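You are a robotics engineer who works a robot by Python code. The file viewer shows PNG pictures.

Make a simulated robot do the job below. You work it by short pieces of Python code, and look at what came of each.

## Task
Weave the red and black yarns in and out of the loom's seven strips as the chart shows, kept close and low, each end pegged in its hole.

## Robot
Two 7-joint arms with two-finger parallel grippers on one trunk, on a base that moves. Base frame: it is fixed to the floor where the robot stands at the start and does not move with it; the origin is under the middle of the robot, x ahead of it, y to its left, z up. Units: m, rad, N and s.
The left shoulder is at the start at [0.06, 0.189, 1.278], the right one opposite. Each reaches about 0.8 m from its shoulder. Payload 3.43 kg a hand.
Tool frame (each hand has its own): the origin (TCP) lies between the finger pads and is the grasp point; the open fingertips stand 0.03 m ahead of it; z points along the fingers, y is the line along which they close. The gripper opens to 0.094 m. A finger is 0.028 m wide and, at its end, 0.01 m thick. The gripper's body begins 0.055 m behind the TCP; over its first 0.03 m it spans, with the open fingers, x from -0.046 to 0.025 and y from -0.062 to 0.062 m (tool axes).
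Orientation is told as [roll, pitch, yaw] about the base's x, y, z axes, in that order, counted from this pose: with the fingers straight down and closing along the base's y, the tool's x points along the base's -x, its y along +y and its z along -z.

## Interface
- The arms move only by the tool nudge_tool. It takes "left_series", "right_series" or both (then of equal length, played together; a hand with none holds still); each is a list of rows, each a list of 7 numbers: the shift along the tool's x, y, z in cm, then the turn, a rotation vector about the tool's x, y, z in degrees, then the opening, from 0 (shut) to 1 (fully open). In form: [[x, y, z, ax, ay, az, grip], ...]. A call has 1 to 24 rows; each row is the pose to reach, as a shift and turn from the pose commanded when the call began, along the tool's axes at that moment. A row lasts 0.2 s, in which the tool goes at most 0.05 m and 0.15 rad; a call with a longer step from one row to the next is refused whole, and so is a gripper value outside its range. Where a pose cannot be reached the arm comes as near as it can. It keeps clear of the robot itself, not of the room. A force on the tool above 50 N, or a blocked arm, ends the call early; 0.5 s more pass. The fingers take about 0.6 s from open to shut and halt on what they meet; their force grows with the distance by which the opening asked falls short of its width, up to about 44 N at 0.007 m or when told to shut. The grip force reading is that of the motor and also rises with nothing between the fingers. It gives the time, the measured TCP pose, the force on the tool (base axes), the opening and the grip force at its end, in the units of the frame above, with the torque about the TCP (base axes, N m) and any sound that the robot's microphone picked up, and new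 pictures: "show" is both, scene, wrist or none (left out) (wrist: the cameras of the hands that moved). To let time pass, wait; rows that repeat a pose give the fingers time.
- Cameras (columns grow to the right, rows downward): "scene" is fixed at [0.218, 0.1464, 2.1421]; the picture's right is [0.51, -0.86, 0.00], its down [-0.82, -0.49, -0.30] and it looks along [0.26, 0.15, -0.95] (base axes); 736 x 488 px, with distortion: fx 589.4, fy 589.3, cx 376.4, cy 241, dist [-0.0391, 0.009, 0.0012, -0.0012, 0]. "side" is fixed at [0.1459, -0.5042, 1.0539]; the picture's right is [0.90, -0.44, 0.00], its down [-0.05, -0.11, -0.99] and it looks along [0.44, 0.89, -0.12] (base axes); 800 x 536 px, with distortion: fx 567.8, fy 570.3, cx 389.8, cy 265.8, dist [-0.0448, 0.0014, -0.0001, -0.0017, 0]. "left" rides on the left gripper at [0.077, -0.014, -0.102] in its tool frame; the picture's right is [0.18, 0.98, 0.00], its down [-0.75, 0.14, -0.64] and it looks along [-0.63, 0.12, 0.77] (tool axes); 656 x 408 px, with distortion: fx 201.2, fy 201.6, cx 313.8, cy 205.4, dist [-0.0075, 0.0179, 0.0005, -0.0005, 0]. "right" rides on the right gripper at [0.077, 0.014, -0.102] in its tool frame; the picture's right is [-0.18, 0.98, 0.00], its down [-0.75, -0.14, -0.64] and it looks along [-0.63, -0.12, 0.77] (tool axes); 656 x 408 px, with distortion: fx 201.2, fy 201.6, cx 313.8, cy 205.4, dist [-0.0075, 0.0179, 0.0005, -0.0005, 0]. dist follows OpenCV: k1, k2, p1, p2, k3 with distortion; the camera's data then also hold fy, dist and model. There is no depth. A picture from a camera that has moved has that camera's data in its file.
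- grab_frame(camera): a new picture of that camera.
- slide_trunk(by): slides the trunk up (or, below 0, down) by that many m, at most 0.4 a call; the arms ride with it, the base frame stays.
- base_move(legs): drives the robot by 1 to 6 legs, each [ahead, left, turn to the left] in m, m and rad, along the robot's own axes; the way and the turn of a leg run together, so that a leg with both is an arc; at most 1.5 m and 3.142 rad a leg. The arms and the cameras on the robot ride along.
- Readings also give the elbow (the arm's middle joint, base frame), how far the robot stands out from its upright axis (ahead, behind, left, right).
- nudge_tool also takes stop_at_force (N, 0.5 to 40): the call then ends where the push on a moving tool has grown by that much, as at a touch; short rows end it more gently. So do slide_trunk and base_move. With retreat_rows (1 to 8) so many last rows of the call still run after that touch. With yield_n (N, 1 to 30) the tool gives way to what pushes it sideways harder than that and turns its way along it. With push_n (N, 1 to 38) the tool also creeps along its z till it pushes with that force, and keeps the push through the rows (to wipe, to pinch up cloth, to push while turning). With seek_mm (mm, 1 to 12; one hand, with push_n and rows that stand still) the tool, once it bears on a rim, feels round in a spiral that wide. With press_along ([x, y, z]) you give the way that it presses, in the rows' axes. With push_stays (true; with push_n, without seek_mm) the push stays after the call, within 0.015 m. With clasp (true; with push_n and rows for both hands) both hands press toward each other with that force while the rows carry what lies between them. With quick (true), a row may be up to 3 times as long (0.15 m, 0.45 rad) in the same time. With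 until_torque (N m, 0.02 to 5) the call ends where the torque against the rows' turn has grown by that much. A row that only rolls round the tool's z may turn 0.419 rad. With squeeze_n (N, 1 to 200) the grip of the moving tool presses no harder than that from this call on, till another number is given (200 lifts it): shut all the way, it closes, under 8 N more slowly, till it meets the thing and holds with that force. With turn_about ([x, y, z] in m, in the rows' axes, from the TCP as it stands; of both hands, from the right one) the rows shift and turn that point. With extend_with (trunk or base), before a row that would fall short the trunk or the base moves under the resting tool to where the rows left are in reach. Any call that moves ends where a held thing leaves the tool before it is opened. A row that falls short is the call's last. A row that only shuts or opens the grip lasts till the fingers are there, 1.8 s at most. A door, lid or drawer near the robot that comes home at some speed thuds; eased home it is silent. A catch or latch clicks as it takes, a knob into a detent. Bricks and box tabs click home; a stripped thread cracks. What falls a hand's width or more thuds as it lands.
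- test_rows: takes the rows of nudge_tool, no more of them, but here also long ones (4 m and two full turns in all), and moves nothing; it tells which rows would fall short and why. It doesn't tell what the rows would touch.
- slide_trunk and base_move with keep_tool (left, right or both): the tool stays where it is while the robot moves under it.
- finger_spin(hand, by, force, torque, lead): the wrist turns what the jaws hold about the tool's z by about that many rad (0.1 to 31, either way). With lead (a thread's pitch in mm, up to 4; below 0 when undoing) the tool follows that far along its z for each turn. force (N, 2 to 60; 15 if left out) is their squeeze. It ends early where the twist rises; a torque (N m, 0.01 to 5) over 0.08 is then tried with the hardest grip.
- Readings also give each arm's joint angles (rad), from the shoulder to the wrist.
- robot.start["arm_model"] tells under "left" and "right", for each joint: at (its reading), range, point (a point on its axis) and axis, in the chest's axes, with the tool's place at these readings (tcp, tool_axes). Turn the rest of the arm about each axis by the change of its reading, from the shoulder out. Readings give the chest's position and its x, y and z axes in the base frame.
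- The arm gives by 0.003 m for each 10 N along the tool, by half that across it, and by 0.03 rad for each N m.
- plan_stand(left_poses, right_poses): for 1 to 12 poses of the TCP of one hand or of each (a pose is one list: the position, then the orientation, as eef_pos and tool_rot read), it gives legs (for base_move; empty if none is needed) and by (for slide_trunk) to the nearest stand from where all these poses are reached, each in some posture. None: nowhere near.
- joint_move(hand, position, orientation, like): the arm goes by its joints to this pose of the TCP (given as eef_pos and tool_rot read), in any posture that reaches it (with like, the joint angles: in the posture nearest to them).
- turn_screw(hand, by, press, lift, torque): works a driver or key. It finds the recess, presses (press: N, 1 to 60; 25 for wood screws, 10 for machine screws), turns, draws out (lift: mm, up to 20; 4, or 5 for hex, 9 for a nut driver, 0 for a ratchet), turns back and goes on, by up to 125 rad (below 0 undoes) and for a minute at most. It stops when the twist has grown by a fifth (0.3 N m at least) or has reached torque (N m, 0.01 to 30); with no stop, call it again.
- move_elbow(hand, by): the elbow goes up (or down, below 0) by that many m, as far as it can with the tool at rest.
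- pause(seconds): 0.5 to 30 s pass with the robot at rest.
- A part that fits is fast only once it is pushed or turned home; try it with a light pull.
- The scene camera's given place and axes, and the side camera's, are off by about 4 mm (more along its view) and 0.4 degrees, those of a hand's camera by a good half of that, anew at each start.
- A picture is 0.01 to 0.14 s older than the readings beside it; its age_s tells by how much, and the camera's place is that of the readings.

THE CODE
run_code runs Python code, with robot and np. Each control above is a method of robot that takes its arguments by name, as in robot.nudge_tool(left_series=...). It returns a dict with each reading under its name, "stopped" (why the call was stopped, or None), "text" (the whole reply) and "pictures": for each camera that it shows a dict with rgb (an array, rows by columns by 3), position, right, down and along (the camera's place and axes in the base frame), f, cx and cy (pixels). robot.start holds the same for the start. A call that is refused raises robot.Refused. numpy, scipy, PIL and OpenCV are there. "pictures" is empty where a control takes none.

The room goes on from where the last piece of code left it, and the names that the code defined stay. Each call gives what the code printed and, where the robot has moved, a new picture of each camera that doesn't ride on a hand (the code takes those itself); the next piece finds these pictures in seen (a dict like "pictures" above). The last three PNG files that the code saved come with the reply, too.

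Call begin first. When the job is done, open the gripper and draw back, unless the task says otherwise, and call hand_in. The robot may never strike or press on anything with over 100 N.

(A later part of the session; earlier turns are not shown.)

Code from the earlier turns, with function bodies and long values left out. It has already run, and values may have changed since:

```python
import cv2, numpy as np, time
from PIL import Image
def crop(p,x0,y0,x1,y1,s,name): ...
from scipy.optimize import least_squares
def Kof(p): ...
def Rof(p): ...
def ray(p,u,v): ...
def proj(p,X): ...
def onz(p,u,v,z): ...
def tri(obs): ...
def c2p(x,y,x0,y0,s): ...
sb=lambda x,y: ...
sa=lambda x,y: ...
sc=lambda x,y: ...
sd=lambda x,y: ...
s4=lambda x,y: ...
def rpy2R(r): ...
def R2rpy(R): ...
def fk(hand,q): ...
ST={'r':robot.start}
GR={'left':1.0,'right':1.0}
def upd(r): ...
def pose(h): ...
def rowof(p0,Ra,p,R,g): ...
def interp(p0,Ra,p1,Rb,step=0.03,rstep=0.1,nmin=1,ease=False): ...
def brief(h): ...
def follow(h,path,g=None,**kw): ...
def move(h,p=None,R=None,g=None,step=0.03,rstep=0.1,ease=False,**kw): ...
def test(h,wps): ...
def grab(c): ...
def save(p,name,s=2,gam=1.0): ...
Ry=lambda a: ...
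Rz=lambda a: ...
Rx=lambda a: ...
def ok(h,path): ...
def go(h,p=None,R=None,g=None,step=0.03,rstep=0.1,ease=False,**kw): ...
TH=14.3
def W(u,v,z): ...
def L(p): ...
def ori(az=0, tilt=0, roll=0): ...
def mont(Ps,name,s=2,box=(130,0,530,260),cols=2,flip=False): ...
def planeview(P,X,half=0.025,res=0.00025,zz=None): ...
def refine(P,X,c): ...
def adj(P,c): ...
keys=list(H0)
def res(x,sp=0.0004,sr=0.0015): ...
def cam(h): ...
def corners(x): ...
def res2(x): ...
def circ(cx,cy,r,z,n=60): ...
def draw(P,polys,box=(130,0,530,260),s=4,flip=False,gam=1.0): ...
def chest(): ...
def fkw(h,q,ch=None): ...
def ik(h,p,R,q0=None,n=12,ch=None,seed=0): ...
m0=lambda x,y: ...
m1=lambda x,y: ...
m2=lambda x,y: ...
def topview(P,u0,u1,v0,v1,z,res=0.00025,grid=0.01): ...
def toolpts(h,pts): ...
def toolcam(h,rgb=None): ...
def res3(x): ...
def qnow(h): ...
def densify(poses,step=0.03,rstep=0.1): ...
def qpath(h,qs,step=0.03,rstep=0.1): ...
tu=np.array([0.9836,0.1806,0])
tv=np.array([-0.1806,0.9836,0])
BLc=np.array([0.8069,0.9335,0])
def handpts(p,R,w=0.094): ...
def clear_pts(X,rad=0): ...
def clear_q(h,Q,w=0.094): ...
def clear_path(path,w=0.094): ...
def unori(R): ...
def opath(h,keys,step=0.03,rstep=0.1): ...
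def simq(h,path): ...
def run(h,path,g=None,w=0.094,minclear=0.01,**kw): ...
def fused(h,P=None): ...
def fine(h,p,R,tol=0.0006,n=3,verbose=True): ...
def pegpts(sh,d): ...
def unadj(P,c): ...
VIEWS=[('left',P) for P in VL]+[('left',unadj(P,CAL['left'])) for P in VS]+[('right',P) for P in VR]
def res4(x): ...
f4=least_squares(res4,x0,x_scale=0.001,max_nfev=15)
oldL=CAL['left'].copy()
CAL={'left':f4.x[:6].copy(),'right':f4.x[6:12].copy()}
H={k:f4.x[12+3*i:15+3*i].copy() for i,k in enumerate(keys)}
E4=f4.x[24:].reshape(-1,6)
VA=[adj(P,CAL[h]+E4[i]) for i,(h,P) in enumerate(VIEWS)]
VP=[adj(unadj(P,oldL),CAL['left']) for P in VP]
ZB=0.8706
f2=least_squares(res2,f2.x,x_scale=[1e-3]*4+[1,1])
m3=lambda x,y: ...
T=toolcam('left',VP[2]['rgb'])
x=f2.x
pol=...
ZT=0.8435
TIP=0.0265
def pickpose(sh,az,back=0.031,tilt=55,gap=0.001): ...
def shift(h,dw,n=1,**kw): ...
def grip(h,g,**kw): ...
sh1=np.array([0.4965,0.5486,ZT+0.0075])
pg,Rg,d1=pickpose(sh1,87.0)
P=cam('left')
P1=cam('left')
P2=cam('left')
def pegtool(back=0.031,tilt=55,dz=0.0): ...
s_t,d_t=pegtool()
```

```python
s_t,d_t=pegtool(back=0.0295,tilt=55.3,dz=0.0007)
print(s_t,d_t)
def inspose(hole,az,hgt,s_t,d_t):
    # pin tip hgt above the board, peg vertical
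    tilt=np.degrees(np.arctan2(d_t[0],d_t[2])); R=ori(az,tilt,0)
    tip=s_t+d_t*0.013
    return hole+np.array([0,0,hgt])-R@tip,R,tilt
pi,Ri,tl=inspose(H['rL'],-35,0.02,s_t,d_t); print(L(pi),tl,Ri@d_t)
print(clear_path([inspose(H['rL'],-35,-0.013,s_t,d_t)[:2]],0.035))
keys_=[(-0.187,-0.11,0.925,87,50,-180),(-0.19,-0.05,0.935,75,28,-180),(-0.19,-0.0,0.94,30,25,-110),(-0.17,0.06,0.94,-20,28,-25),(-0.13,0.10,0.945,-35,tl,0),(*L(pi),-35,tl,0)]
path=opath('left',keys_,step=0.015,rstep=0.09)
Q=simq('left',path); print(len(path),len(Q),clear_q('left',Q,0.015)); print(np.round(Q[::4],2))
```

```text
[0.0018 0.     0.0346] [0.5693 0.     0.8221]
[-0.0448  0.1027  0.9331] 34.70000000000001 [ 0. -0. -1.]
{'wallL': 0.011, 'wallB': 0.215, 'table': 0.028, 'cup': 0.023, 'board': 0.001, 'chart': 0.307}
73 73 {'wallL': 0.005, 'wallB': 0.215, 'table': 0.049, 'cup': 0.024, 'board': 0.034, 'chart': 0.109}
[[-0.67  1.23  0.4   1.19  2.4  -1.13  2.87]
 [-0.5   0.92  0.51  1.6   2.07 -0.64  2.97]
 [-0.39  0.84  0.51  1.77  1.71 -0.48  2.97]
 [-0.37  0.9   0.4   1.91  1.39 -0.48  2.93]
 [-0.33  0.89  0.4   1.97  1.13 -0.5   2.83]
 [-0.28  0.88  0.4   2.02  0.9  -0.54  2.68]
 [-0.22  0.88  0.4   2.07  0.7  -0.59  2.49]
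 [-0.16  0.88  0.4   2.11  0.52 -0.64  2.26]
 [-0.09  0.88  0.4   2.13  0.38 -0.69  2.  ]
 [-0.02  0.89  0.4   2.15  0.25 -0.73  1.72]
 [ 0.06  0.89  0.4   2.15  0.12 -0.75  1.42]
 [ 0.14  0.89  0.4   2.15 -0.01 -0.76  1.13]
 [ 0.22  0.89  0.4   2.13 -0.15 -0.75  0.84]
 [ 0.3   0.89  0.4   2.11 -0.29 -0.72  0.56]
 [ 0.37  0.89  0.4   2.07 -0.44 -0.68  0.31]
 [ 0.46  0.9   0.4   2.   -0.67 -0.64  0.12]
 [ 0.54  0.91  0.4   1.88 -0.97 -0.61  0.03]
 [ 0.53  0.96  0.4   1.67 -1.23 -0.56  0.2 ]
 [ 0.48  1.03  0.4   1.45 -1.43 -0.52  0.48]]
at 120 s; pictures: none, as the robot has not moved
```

```python
crop(P_scene,190,0,260,80,10,'a.png'); crop(P_side,340,20,410,220,4,'b.png')
o1,d1_=ray(P_side,372,100); 
for uv in [(206,2),(214,20),(224,45)]:
    o2,d2=ray(P_scene,*uv); t=np.linalg.solve(np.array([d1_[:2],-d2[:2]]).T,(o2-o1)[:2]); X=o2+t[1]*d2; print(X,(X-BLc)@tu,(X-BLc)@tv)
```

```text
[0.8126 0.9521 1.0273] 0.008962399622526327 0.017290114069211868
[0.8091 0.9446 0.9724] 0.00418672663936382 0.010470293009983776
[0.8091 0.9444 0.8751] 0.004097243638885642 0.010342508286604336
at 120 s; pictures: a.png, b.png
```

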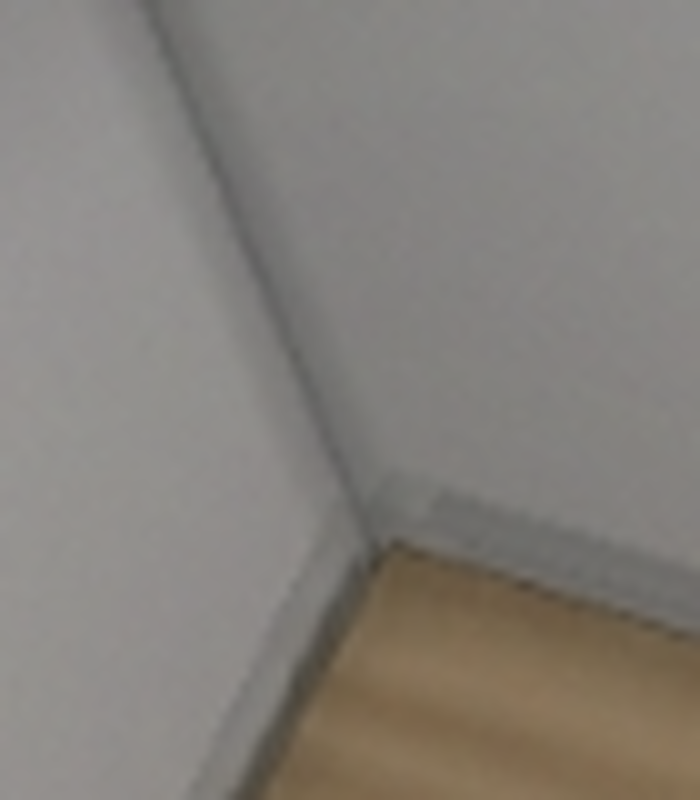

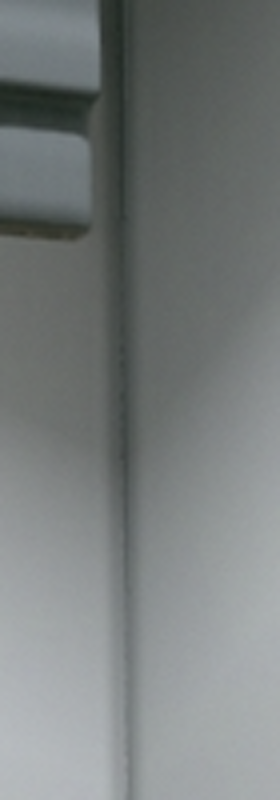

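```python
AZ=-27
pi,Ri,tl=inspose(H['rL'],AZ,0.02,s_t,d_t)
print(clear_path([inspose(H['rL'],AZ,-0.013,s_t,d_t)[:2]],0.035))
keys_=[(-0.187,-0.11,0.925,87,50,-176),(-0.19,-0.05,0.935,72,30,-158),(-0.19,-0.0,0.94,30,25,-100),(-0.17,0.05,0.94,-12,28,-25),(-0.13,0.095,0.945,AZ,tl,0),(*L(pi),AZ,tl,0)]
path=opath('left',keys_,step=0.012,rstep=0.09)
Q=simq('left',path); print(len(path),len(Q),clear_q('left',Q,0.015), np.abs(np.array(Q)[:,6]).max())
run('left',path,w=0.015); upd(robot.pause(seconds=1)); brief('left')
P=cam('left'); save(P,'a.png',2)
```

```text
{'wallL': 0.032, 'wallB': 0.219, 'table': 0.028, 'cup': 0.016, 'board': 0.001, 'chart': 0.3}
71 71 {'wallL': 0.019, 'wallB': 0.223, 'table': 0.047, 'cup': 0.022, 'board': 0.034, 'chart': 0.107} 2.831441265079413
left t 136.7 pos [0.5855 0.7678 0.9324] rot [-0.005 -0.608 -0.222] F [-0.3, 0.4, 0.8] w 0.0145 gf 43.7 q [0.442, 0.78, 0.902, 1.133, -1.361, -0.456, 0.586] stop None
at 137 s; pictures: scene, side, a.png
```

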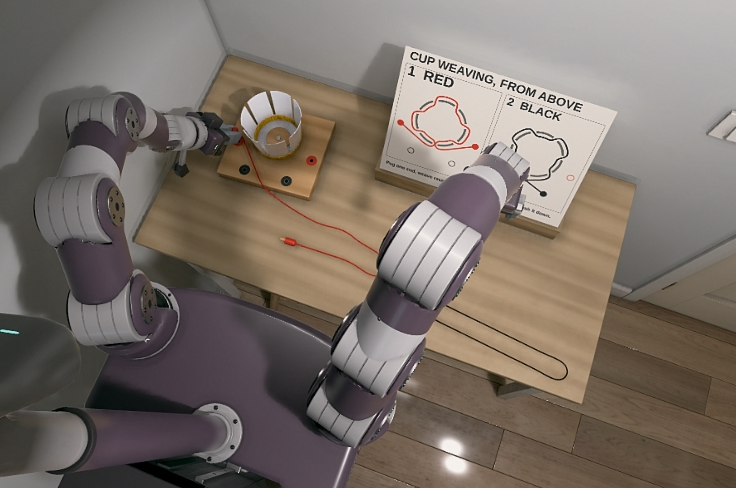

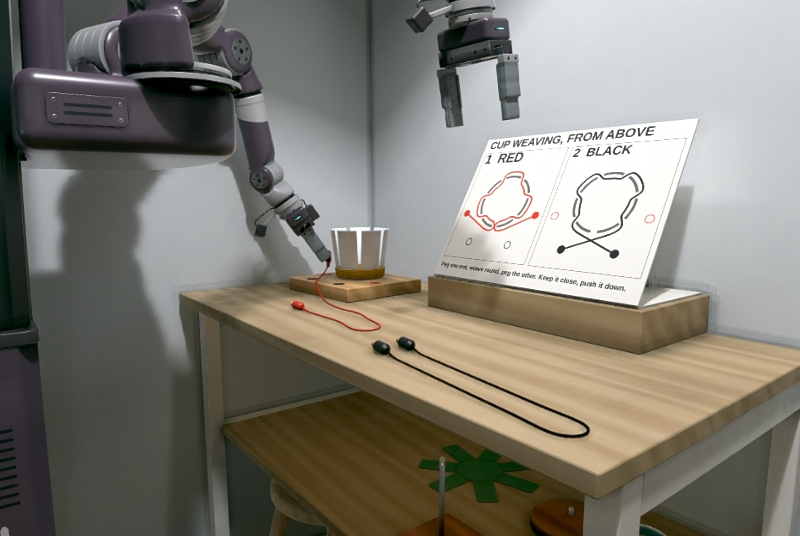

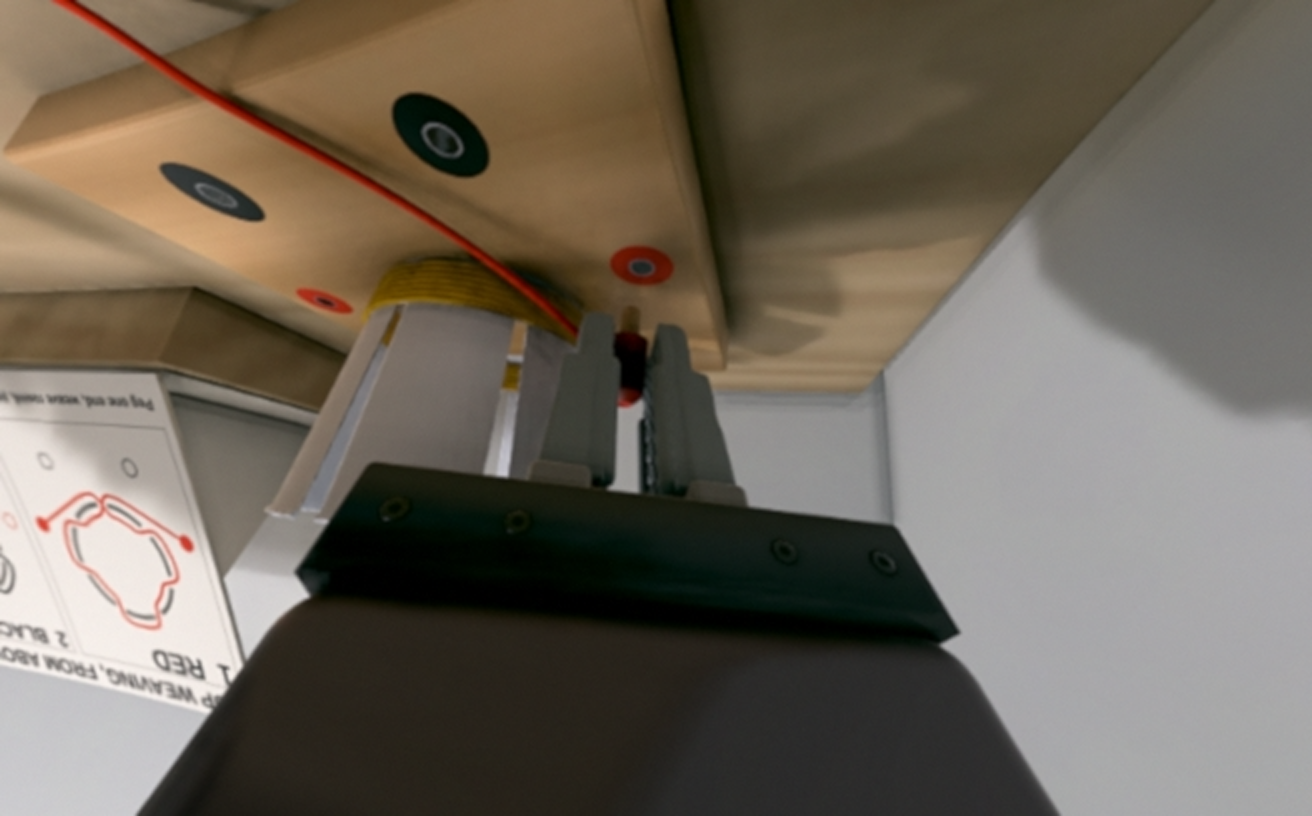

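```python
path=opath('right',[(-0.17,-0.35,1.12,10,35,0),(-0.17,-0.12,1.02,35,45,0),(-0.145,-0.02,0.96,42,48,0)])
Q=simq('right',path); print(len(path),len(Q),clear_q('right',Q)); print(np.round(Q[-1],2))
run('right',path); brief('right')
pi,Ri,tl=inspose(H['rL'],AZ,0.006,s_t,d_t)
fine('left',pi,Ri,tol=0.001)
def pegworld(h='left'):
    p,R=fused(h); return p+R@s_t,R@d_t
def zoomat(P,X,half=40,s=10,polys=(),flip=True,gam=0.8):
    c=proj(P,X)[0].round().astype(int); x0=int(np.clip(c[0]-half,0,P['rgb'].shape[1]-2*half)); y0=int(np.clip(c[1]-half,0,P['rgb'].shape[0]-2*half))
    return draw(P,polys,(x0,y0,x0+2*half,y0+2*half),s,flip,gam),(x0,y0)
def look_ins(hole,h='left'):
    PL,PR=cam('left'),cam('right'); sh,d=pegworld(h)
    pol=[(pegpts(sh,d),(0,255,0)),(circ(hole[0],hole[1],0.013,hole[2],30),(0,255,255))]
    a,ba=zoomat(PL,hole+[0,0,0.015],40,10,pol); b,bb=zoomat(PR,hole+[0,0,0.015],25,16,pol)
    Image.fromarray(np.hstack([a,b])).save('a.png'); print('tip-hole',Rz(-TH)@(sh+d*0.013-hole)*1000,d,ba,bb); return PL,PR
PL,PR=look_ins(H['rL']); save(PR['rgb'][::-1,::-1].copy(),'b.png',2)
```

```text
ik fails at 7 [-0.17   -0.266   1.0835] [-0.22 -0.28  1.29  1.73  2.83  0.26 -2.94]
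18 7 {'wallL': 0.462, 'wallB': 0.288, 'table': 0.224, 'cup': 0.239, 'board': 0.239, 'chart': 0.169}
[-0.22 -0.28  1.29  1.73  2.83  0.26 -2.94]
TEST: right hand would fall short: row 9, 10, 11, 12, 13, 14, 15, 16, 17, 18 (row 9: joint 2, 5 at its end (1 is at the shoulder); short by 0.012 m and 0.017 rad; another posture of the arm reaches the last pose; with extend_with the robot looks for a place from which the rows are in reach)
Traceback (most recent call last):
  File "code34", line 4, in <module>
    run('right',path); brief('right')
    ~~~^^^^^^^^^^^^^^
  File "code24", line 27, in run
    if not ok(h,ch): raise RuntimeError('not reachable')
                     ^^^^^^^^^^^^^^^^^^^^^^^^^^^^^^^^^^^
RuntimeError: not reachable
at 137 s; pictures: scene, side
```

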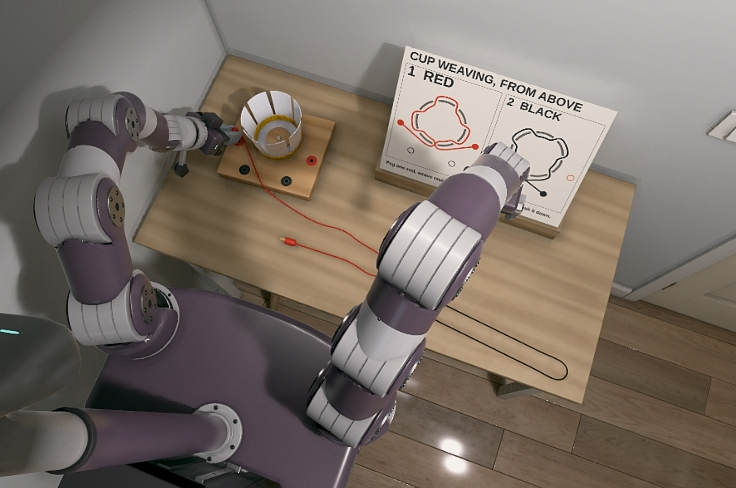

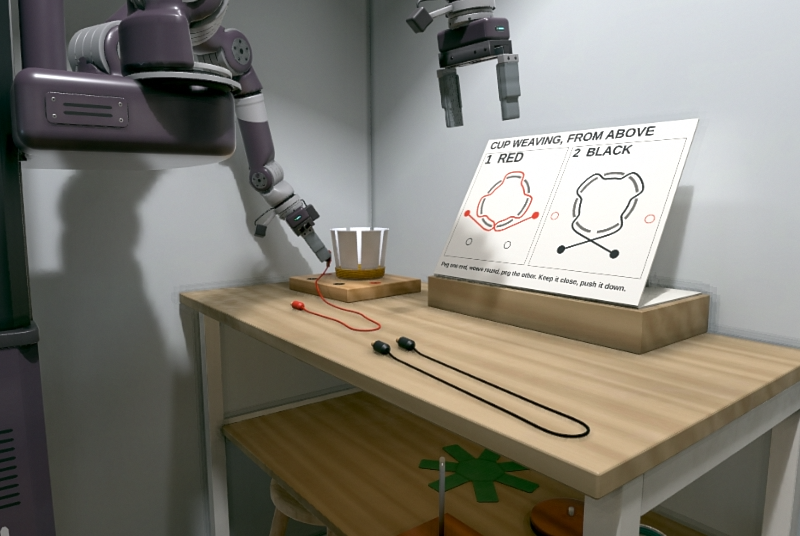

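```python
def bestq(h,p,R,ref=None):
    ref=qnow(h) if ref is None else np.array(ref,float)
    S=ik(h,p,R,n=10)+ik(h,p,R,q0=ref)
    return min(S,key=lambda s:np.abs(s-ref)[4:].sum()) if S else None
def goq(h,p,R,via=(),ref=None,w=0.094,minclear=0.015,step=0.03,g=None):
    q=bestq(h,p,R,ref)
    if q is None: raise RuntimeError('no ik')
    path,Q=qpath(h,list(via)+[q],step=step); c=clear_q(h,Q[::4],w); print('q',np.round(q,2),c)
    if min(c.values())<minclear: raise RuntimeError('clearance')
    return run(h,path,w=w,minclear=minclear*0.8,g=g)
def pegworld(h='left'):
    p,R=fused(h); return p+R@s_t,R@d_t
def zoomat(P,X,half=40,s=10,polys=(),flip=True,gam=0.8):
    c=proj(P,X)[0].round().astype(int); x0=int(np.clip(c[0]-half,0,P['rgb'].shape[1]-2*half)); y0=int(np.clip(c[1]-half,0,P['rgb'].shape[0]-2*half))
    return draw(P,polys,(x0,y0,x0+2*half,y0+2*half),s,flip,gam),(x0,y0)
def look_ins(hole,h='left'):
    PL,PR=cam('left'),cam('right'); sh,d=pegworld(h)
    pol=[(pegpts(sh,d),(0,255,0)),(circ(hole[0],hole[1],0.013,hole[2],30),(0,255,255))]
    a,ba=zoomat(PL,hole+[0,0,0.015],40,10,pol); b,bb=zoomat(PR,hole+[0,0,0.015],25,16,pol)
    Image.fromarray(np.hstack([a,b])).save('a.png'); print('tip-hole',Rz(-TH)@(sh+d*0.013-hole)*1000,d,ba,bb); return PL,PR
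goq('right',W(-0.16,-0.06,1.0),ori(42,48,0)); go('right',W(-0.145,-0.02,0.96),ori(42,48,0)); brief('right')
pi,Ri,tl=inspose(H['rL'],AZ,0.006,s_t,d_t)
go('left',pi,Ri,step=0.004)
fine('left',pi,Ri,tol=0.001)
PL,PR=look_ins(H['rL']); save(PR['rgb'][::-1,::-1].copy(),'b.png',2)
```

```text
q [-0.73  0.86  0.4   1.83 -0.07 -0.78  0.  ] {'wallL': 0.246, 'wallB': 0.207, 'table': 0.133, 'cup': 0.068, 'board': 0.107, 'chart': 0.07}
right t 141.9 pos [0.5188 0.6262 0.9601] rot [-0.006 -0.837  0.992] F [-0.1, 0.2, 0.2] w 0.0941 gf 0.1 q [-0.78, 0.998, 0.312, 1.705, -0.021, -0.716, -0.003] stop None
  err mm [-0.6  2.2 -1.9] deg [0.45 0.04 0.01]
  err mm [-1.  -0.7  0.4] deg [-0.25  0.27 -0.13]
  err mm [-0.4 -0.4  0.7] deg [-0.1  -0.27 -0.27]
tip-hole [0.1854 0.5086 5.2204] [-0.0043  0.0023 -1.    ] (275, 125) (300, 128)
at 146 s; pictures: scene, side, a.png, b.png
```

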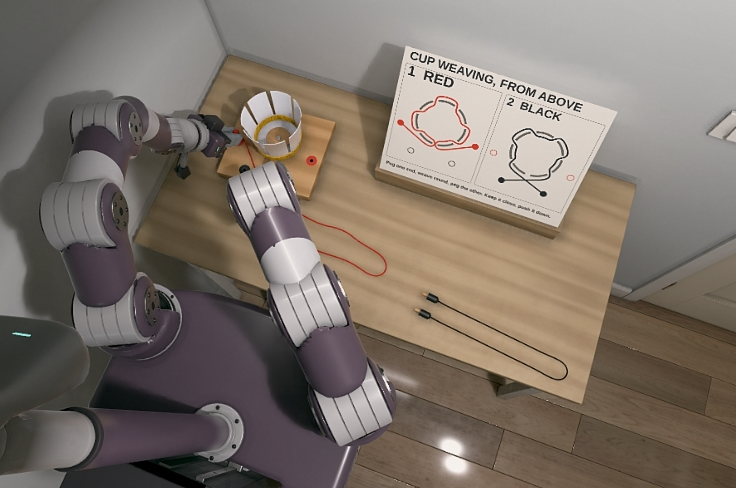

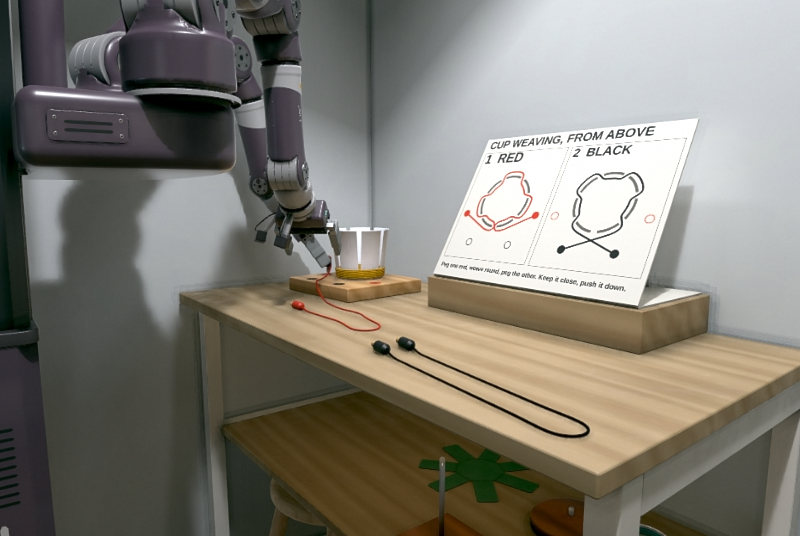

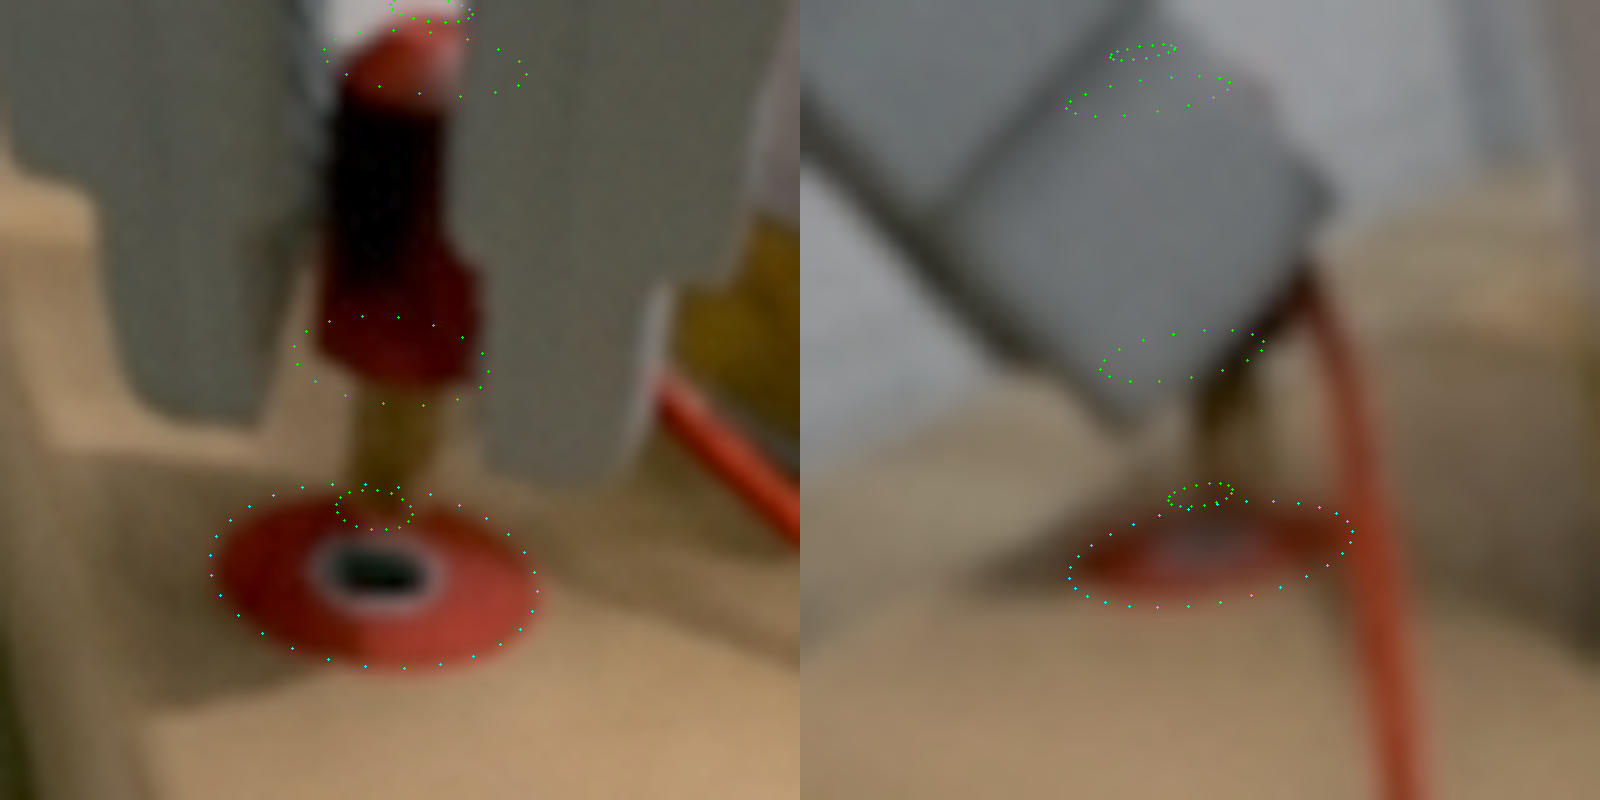

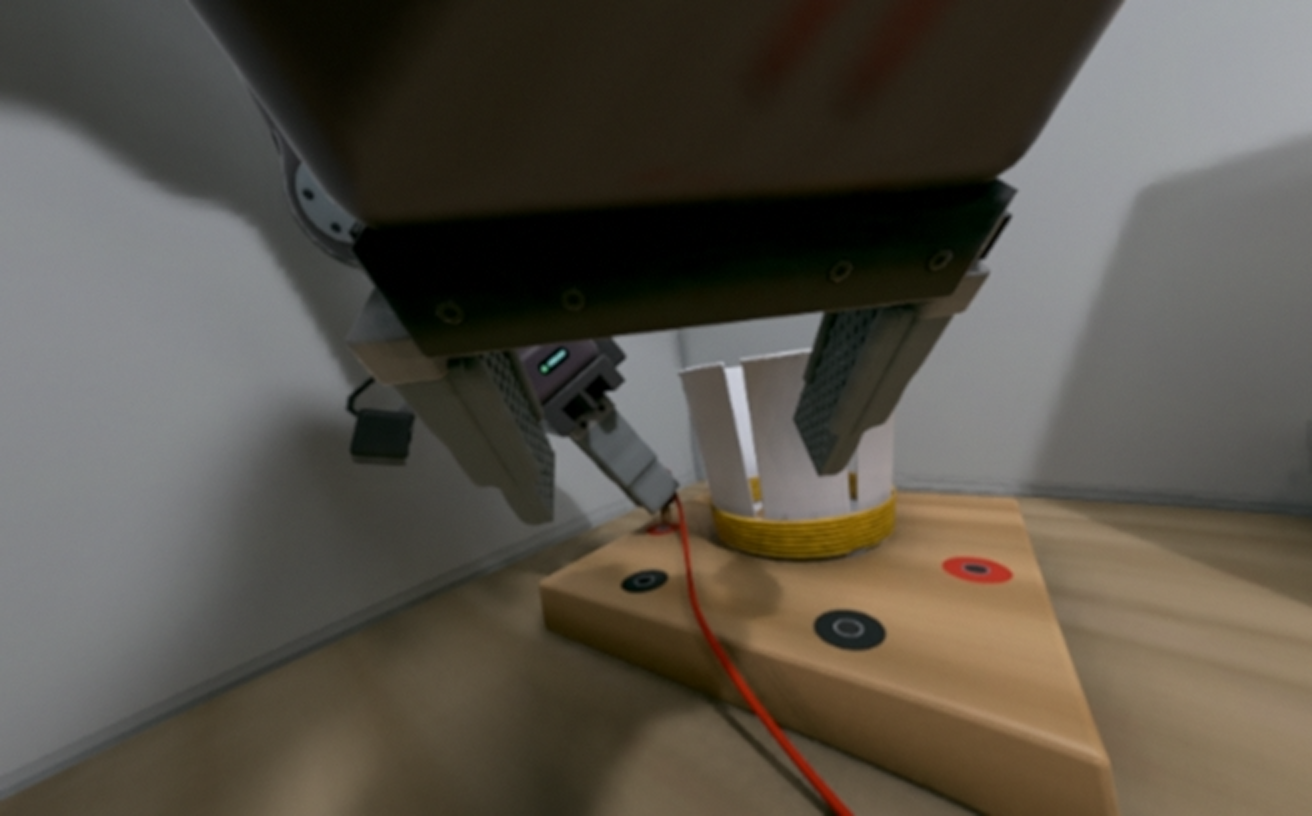

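```python
dl=lambda u,v,z:Rz(TH)@np.array([u,v,z],float)
p,R=fused('left'); s_t=s_t+R.T@dl(0.0014,-0.002,0); print(s_t)
shift('left',dl(-0.0016,0.00145,-0.002),n=2); upd(robot.pause(seconds=0.5))
PL,PR=look_ins(H['rL']); import shutil; shutil.copy('a.png','b.png')
shift('left',[0,0,-0.012],n=16,stop_at_force=5.0); brief('left'); upd(robot.pause(seconds=0.6)); brief('left')
PL,PR=look_ins(H['rL'])
```

```text
[ 0.     -0.0011  0.0358]
tip-hole [ 0.7746 -1.4584  4.5673] [-0.0012  0.0023 -1.    ] (275, 126) (300, 128)
left t 151.0 pos [0.5813 0.7687 0.9055] rot [ 0.004 -0.605 -0.225] F [-1.6, 0.2, 3.0] w 0.0144 gf 44.0 q [0.443, 0.799, 0.916, 1.11, -1.333, -0.452, 0.553] stop None
left t 151.6 pos [0.5813 0.7687 0.9055] rot [ 0.004 -0.605 -0.225] F [-1.9, -0.3, 3.6] w 0.0144 gf 43.8 q [0.443, 0.799, 0.915, 1.11, -1.335, -0.452, 0.553] stop None
tip-hole [-0.8095 -0.6811 -7.3388] [-0.0004  0.0037 -1.    ] (272, 141) (300, 128)
at 152 s; pictures: scene, side, b.png, a.png
```

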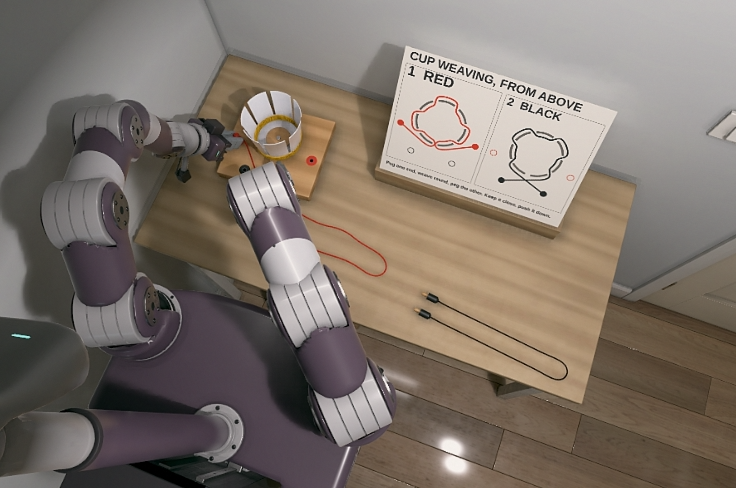

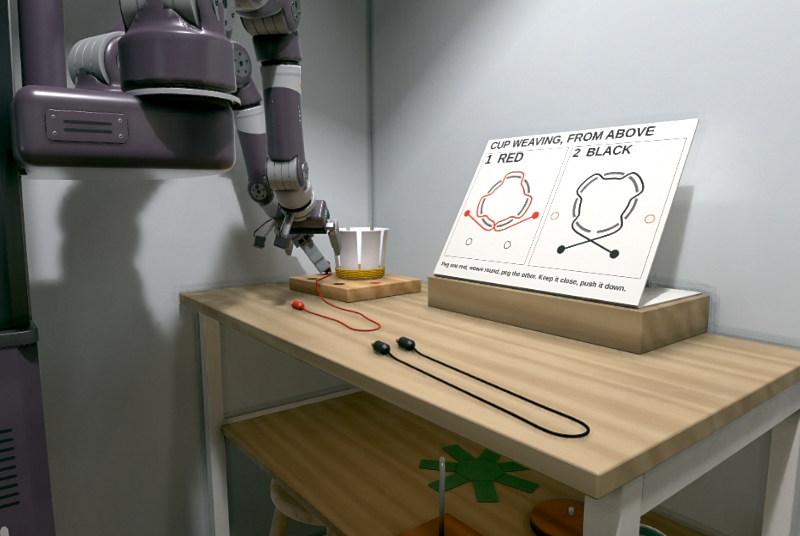

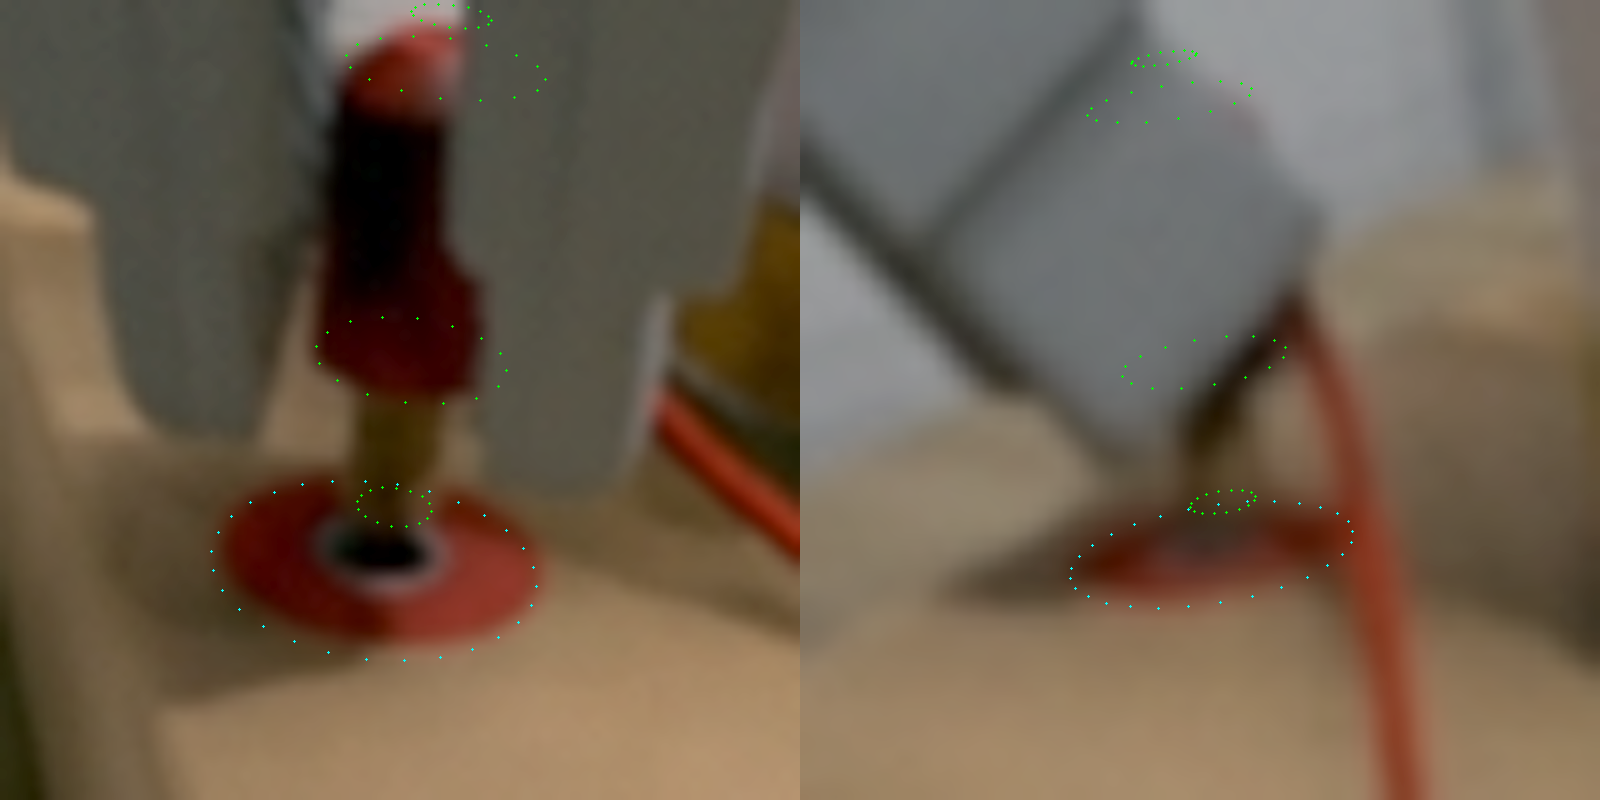

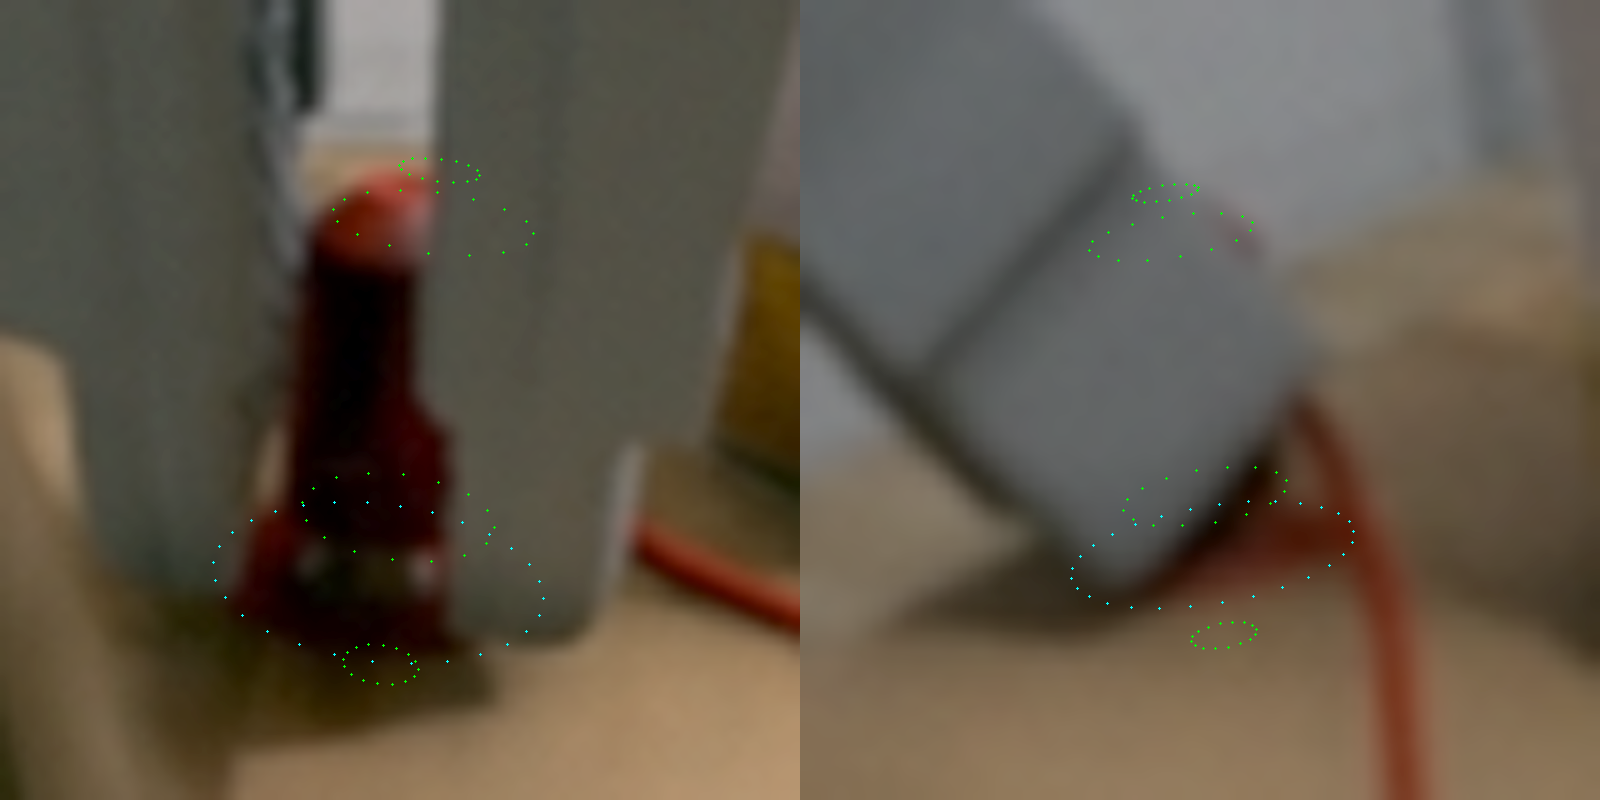

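```python
for i in range(4):
    r=shift('left',dl(-0.0002,0,-0.002),n=3,stop_at_force=8.0); st=r['stopped']; upd(robot.pause(seconds=0.5)); brief('left')
    if st or ST['r']['left_force'][2]>12: break
print(r['text'])
PL,PR=look_ins(H['rL'])
```

```text
left t 153.0 pos [0.5816 0.7691 0.9054] rot [ 0.002 -0.606 -0.227] F [-2.5, -0.4, 6.2] w 0.0144 gf 44.8 q [0.443, 0.808, 0.916, 1.103, -1.332, -0.456, 0.55] stop None
left t 154.5 pos [0.5821 0.7683 0.9028] rot [ 0.002 -0.606 -0.227] F [-2.0, -0.9, 3.6] w 0.0144 gf 43.7 q [0.443, 0.812, 0.916, 1.1, -1.328, -0.456, 0.548] stop None
left t 155.8 pos [0.582  0.7684 0.9023] rot [ 0.002 -0.608 -0.225] F [-2.7, 0.0, 10.6] w 0.0144 gf 44.4 q [0.445, 0.819, 0.913, 1.096, -1.33, -0.457, 0.548] stop None
left t 157.4 pos [0.582  0.7683 0.9023] rot [ 0.001 -0.61  -0.226] F [-2.2, -1.5, 15.3] w 0.0144 gf 44.1 q [0.445, 0.822, 0.911, 1.094, -1.332, -0.457, 0.55] stop None
time: 156.8
left_eef_pos: [0.582, 0.7683, 0.9023]
left_tool_rot: [0.004, -0.608, -0.227]
left_force: [-2.1, 0.2, 15.6]
left_ft_torque: [-0.07, 0.0, 0.03]
left_grip_width: 0.0144
left_gripper_force: 43.9
left_joint angles: [0.445, 0.822, 0.911, 1.094, -1.332, -0.457, 0.55]
left_elbow: [0.3739, 0.7272, 1.3177]
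right_eef_pos: [0.5182, 0.6243, 0.9615]
right_tool_rot: [-0.007, -0.842, 0.994]
right_force: [-0.4, 0.2, 0.1]
right_ft_torque: [-0.01, -0.01, -0.02]
right_grip_width: 0.0941
right_gripper_force: 0.1
right_joint angles: [-0.78, 1.002, 0.311, 1.7, -0.023, -0.714, -0.002]
right_elbow: [0.3944, 0.4398, 1.3632]
left joints allow a turn about the tool's z of: [4.363, -2.793]
trunk travel left (down, up): [-0.842, 0.148]
robot x, y, heading: [0.1303, 0.3718, 0.18]
stands out: [0.547, 0.264, 0.412, 0.281]
chest position: [0.1324, 0.3736, 1.2691]
chest axes: [[0.9833, 0.1821, 0.0], [-0.1821, 0.9833, -0.0005], [-0.0001, 0.0005, 1.0]]
tip-hole [ -1.3553  -2.0341 -10.6848] [ 0.0041  0.0006 -1.    ] (274, 146) (301, 127)
at 157 s; pictures: scene, side, a.png
```

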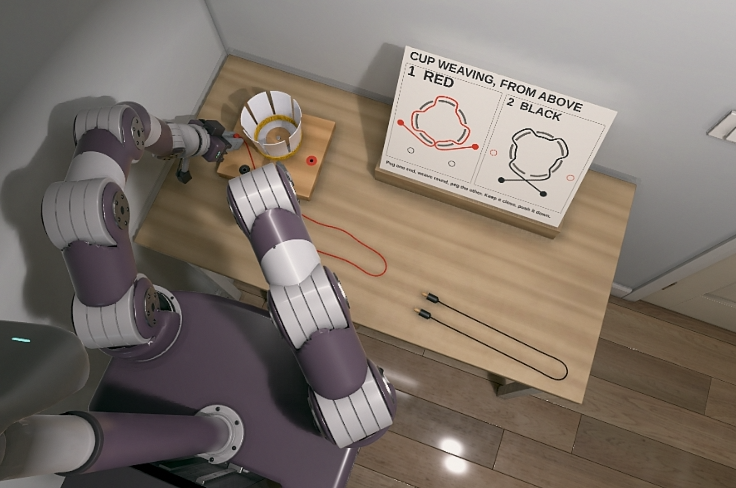

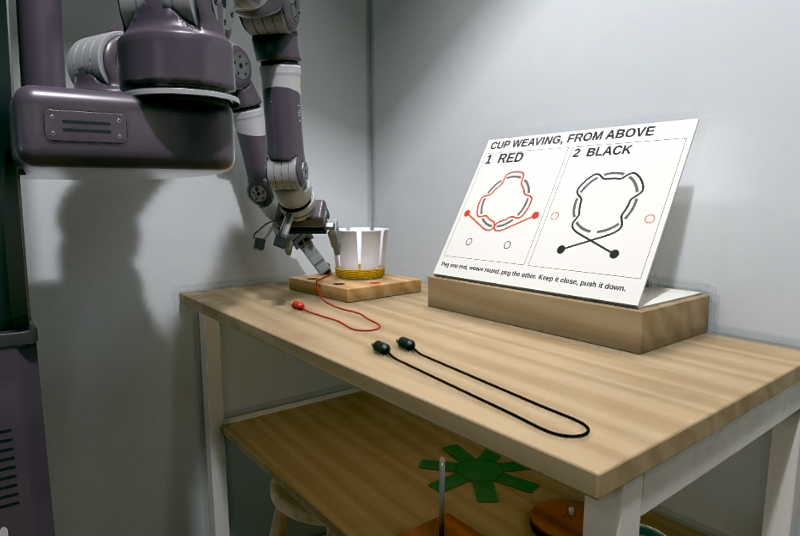

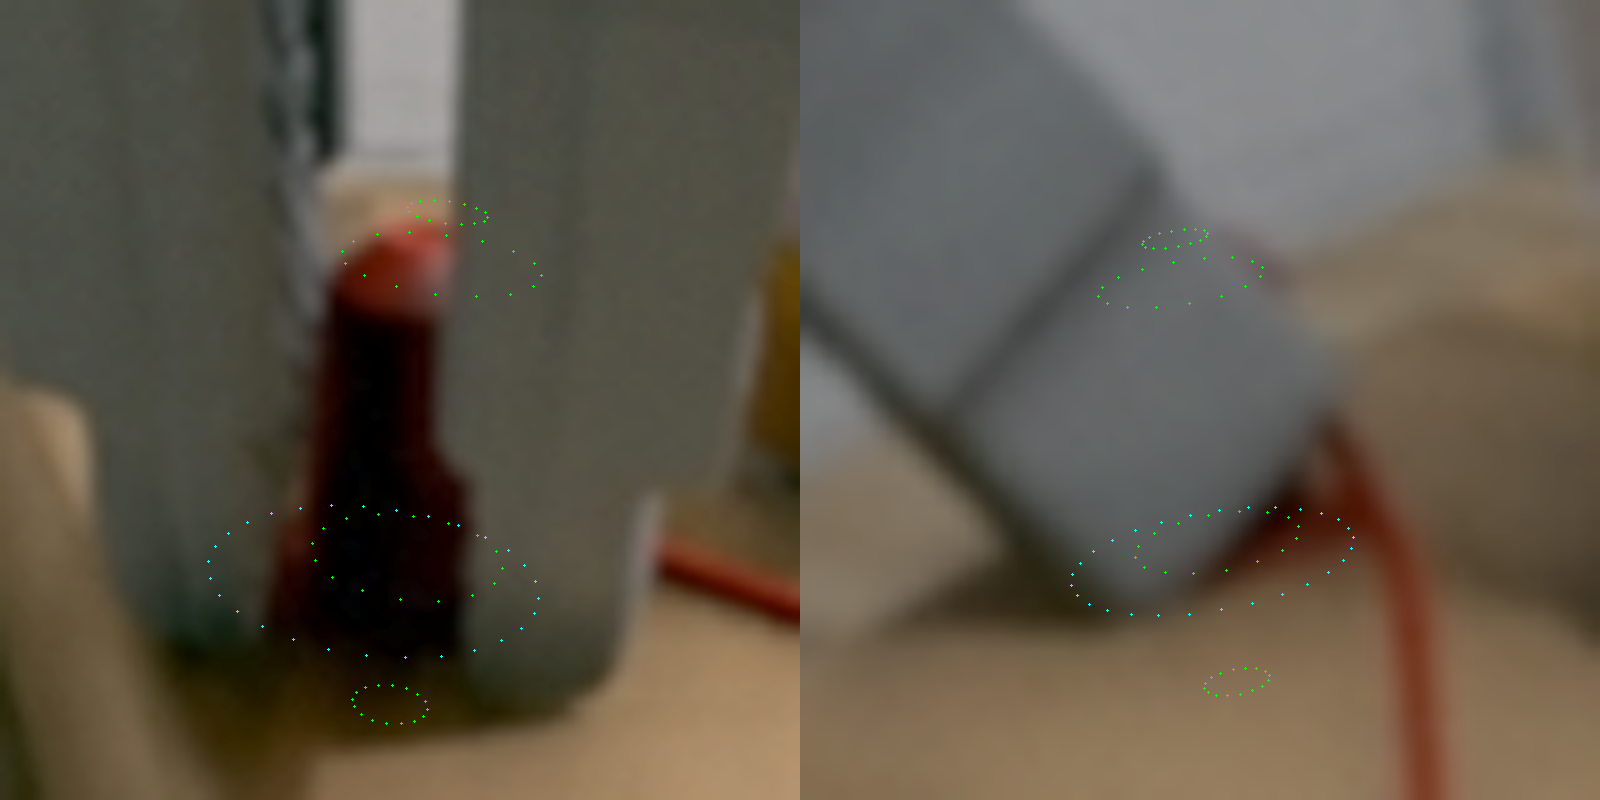

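```python
shift('left',[0,0,0.003],n=2); upd(robot.pause(seconds=0.5)); brief('left')
grip('left',0.36); brief('left')
p,R=pose('left'); shift('left',-R[:,2]*0.035+np.array([0,0,0.005]),n=8); grip('left',0.7); upd(robot.pause(seconds=0.5)); brief('left')
PL,PR=cam('left'),cam('right')
pol=[(pegpts(H['rL'],[0,0,-1])[16:],(0,255,0))]
Image.fromarray(np.hstack([zoomat(PL,H['rL']+[0,0,0.015],40,10,pol,gam=0.6)[0],zoomat(PR,H['rL']+[0,0,0.015],25,16,pol)[0]])).save('a.png')
save(PR['rgb'][::-1,::-1].copy(),'b.png',2)
```

```text
left t 158.6 pos [0.582  0.7683 0.9023] rot [ 0.002 -0.607 -0.226] F [0.5, 0.1, 7.6] w 0.0144 gf 44.1 q [0.445, 0.815, 0.918, 1.098, -1.326, -0.457, 0.543] stop None
left t 159.8 pos [0.5825 0.7686 0.9024] rot [-0.002 -0.605 -0.224] F [0.4, -0.7, 0.9] w 0.0334 gf 0.1 q [0.445, 0.815, 0.911, 1.103, -1.332, -0.457, 0.552] stop None
left t 163.1 pos [0.5624 0.7736 0.9327] rot [-0.004 -0.605 -0.223] F [0.0, -0.8, -0.4] w 0.0654 gf 0.1 q [0.487, 0.681, 0.934, 1.225, -1.361, -0.471, 0.539] stop None
at 163 s; pictures: scene, side, a.png, b.png
```

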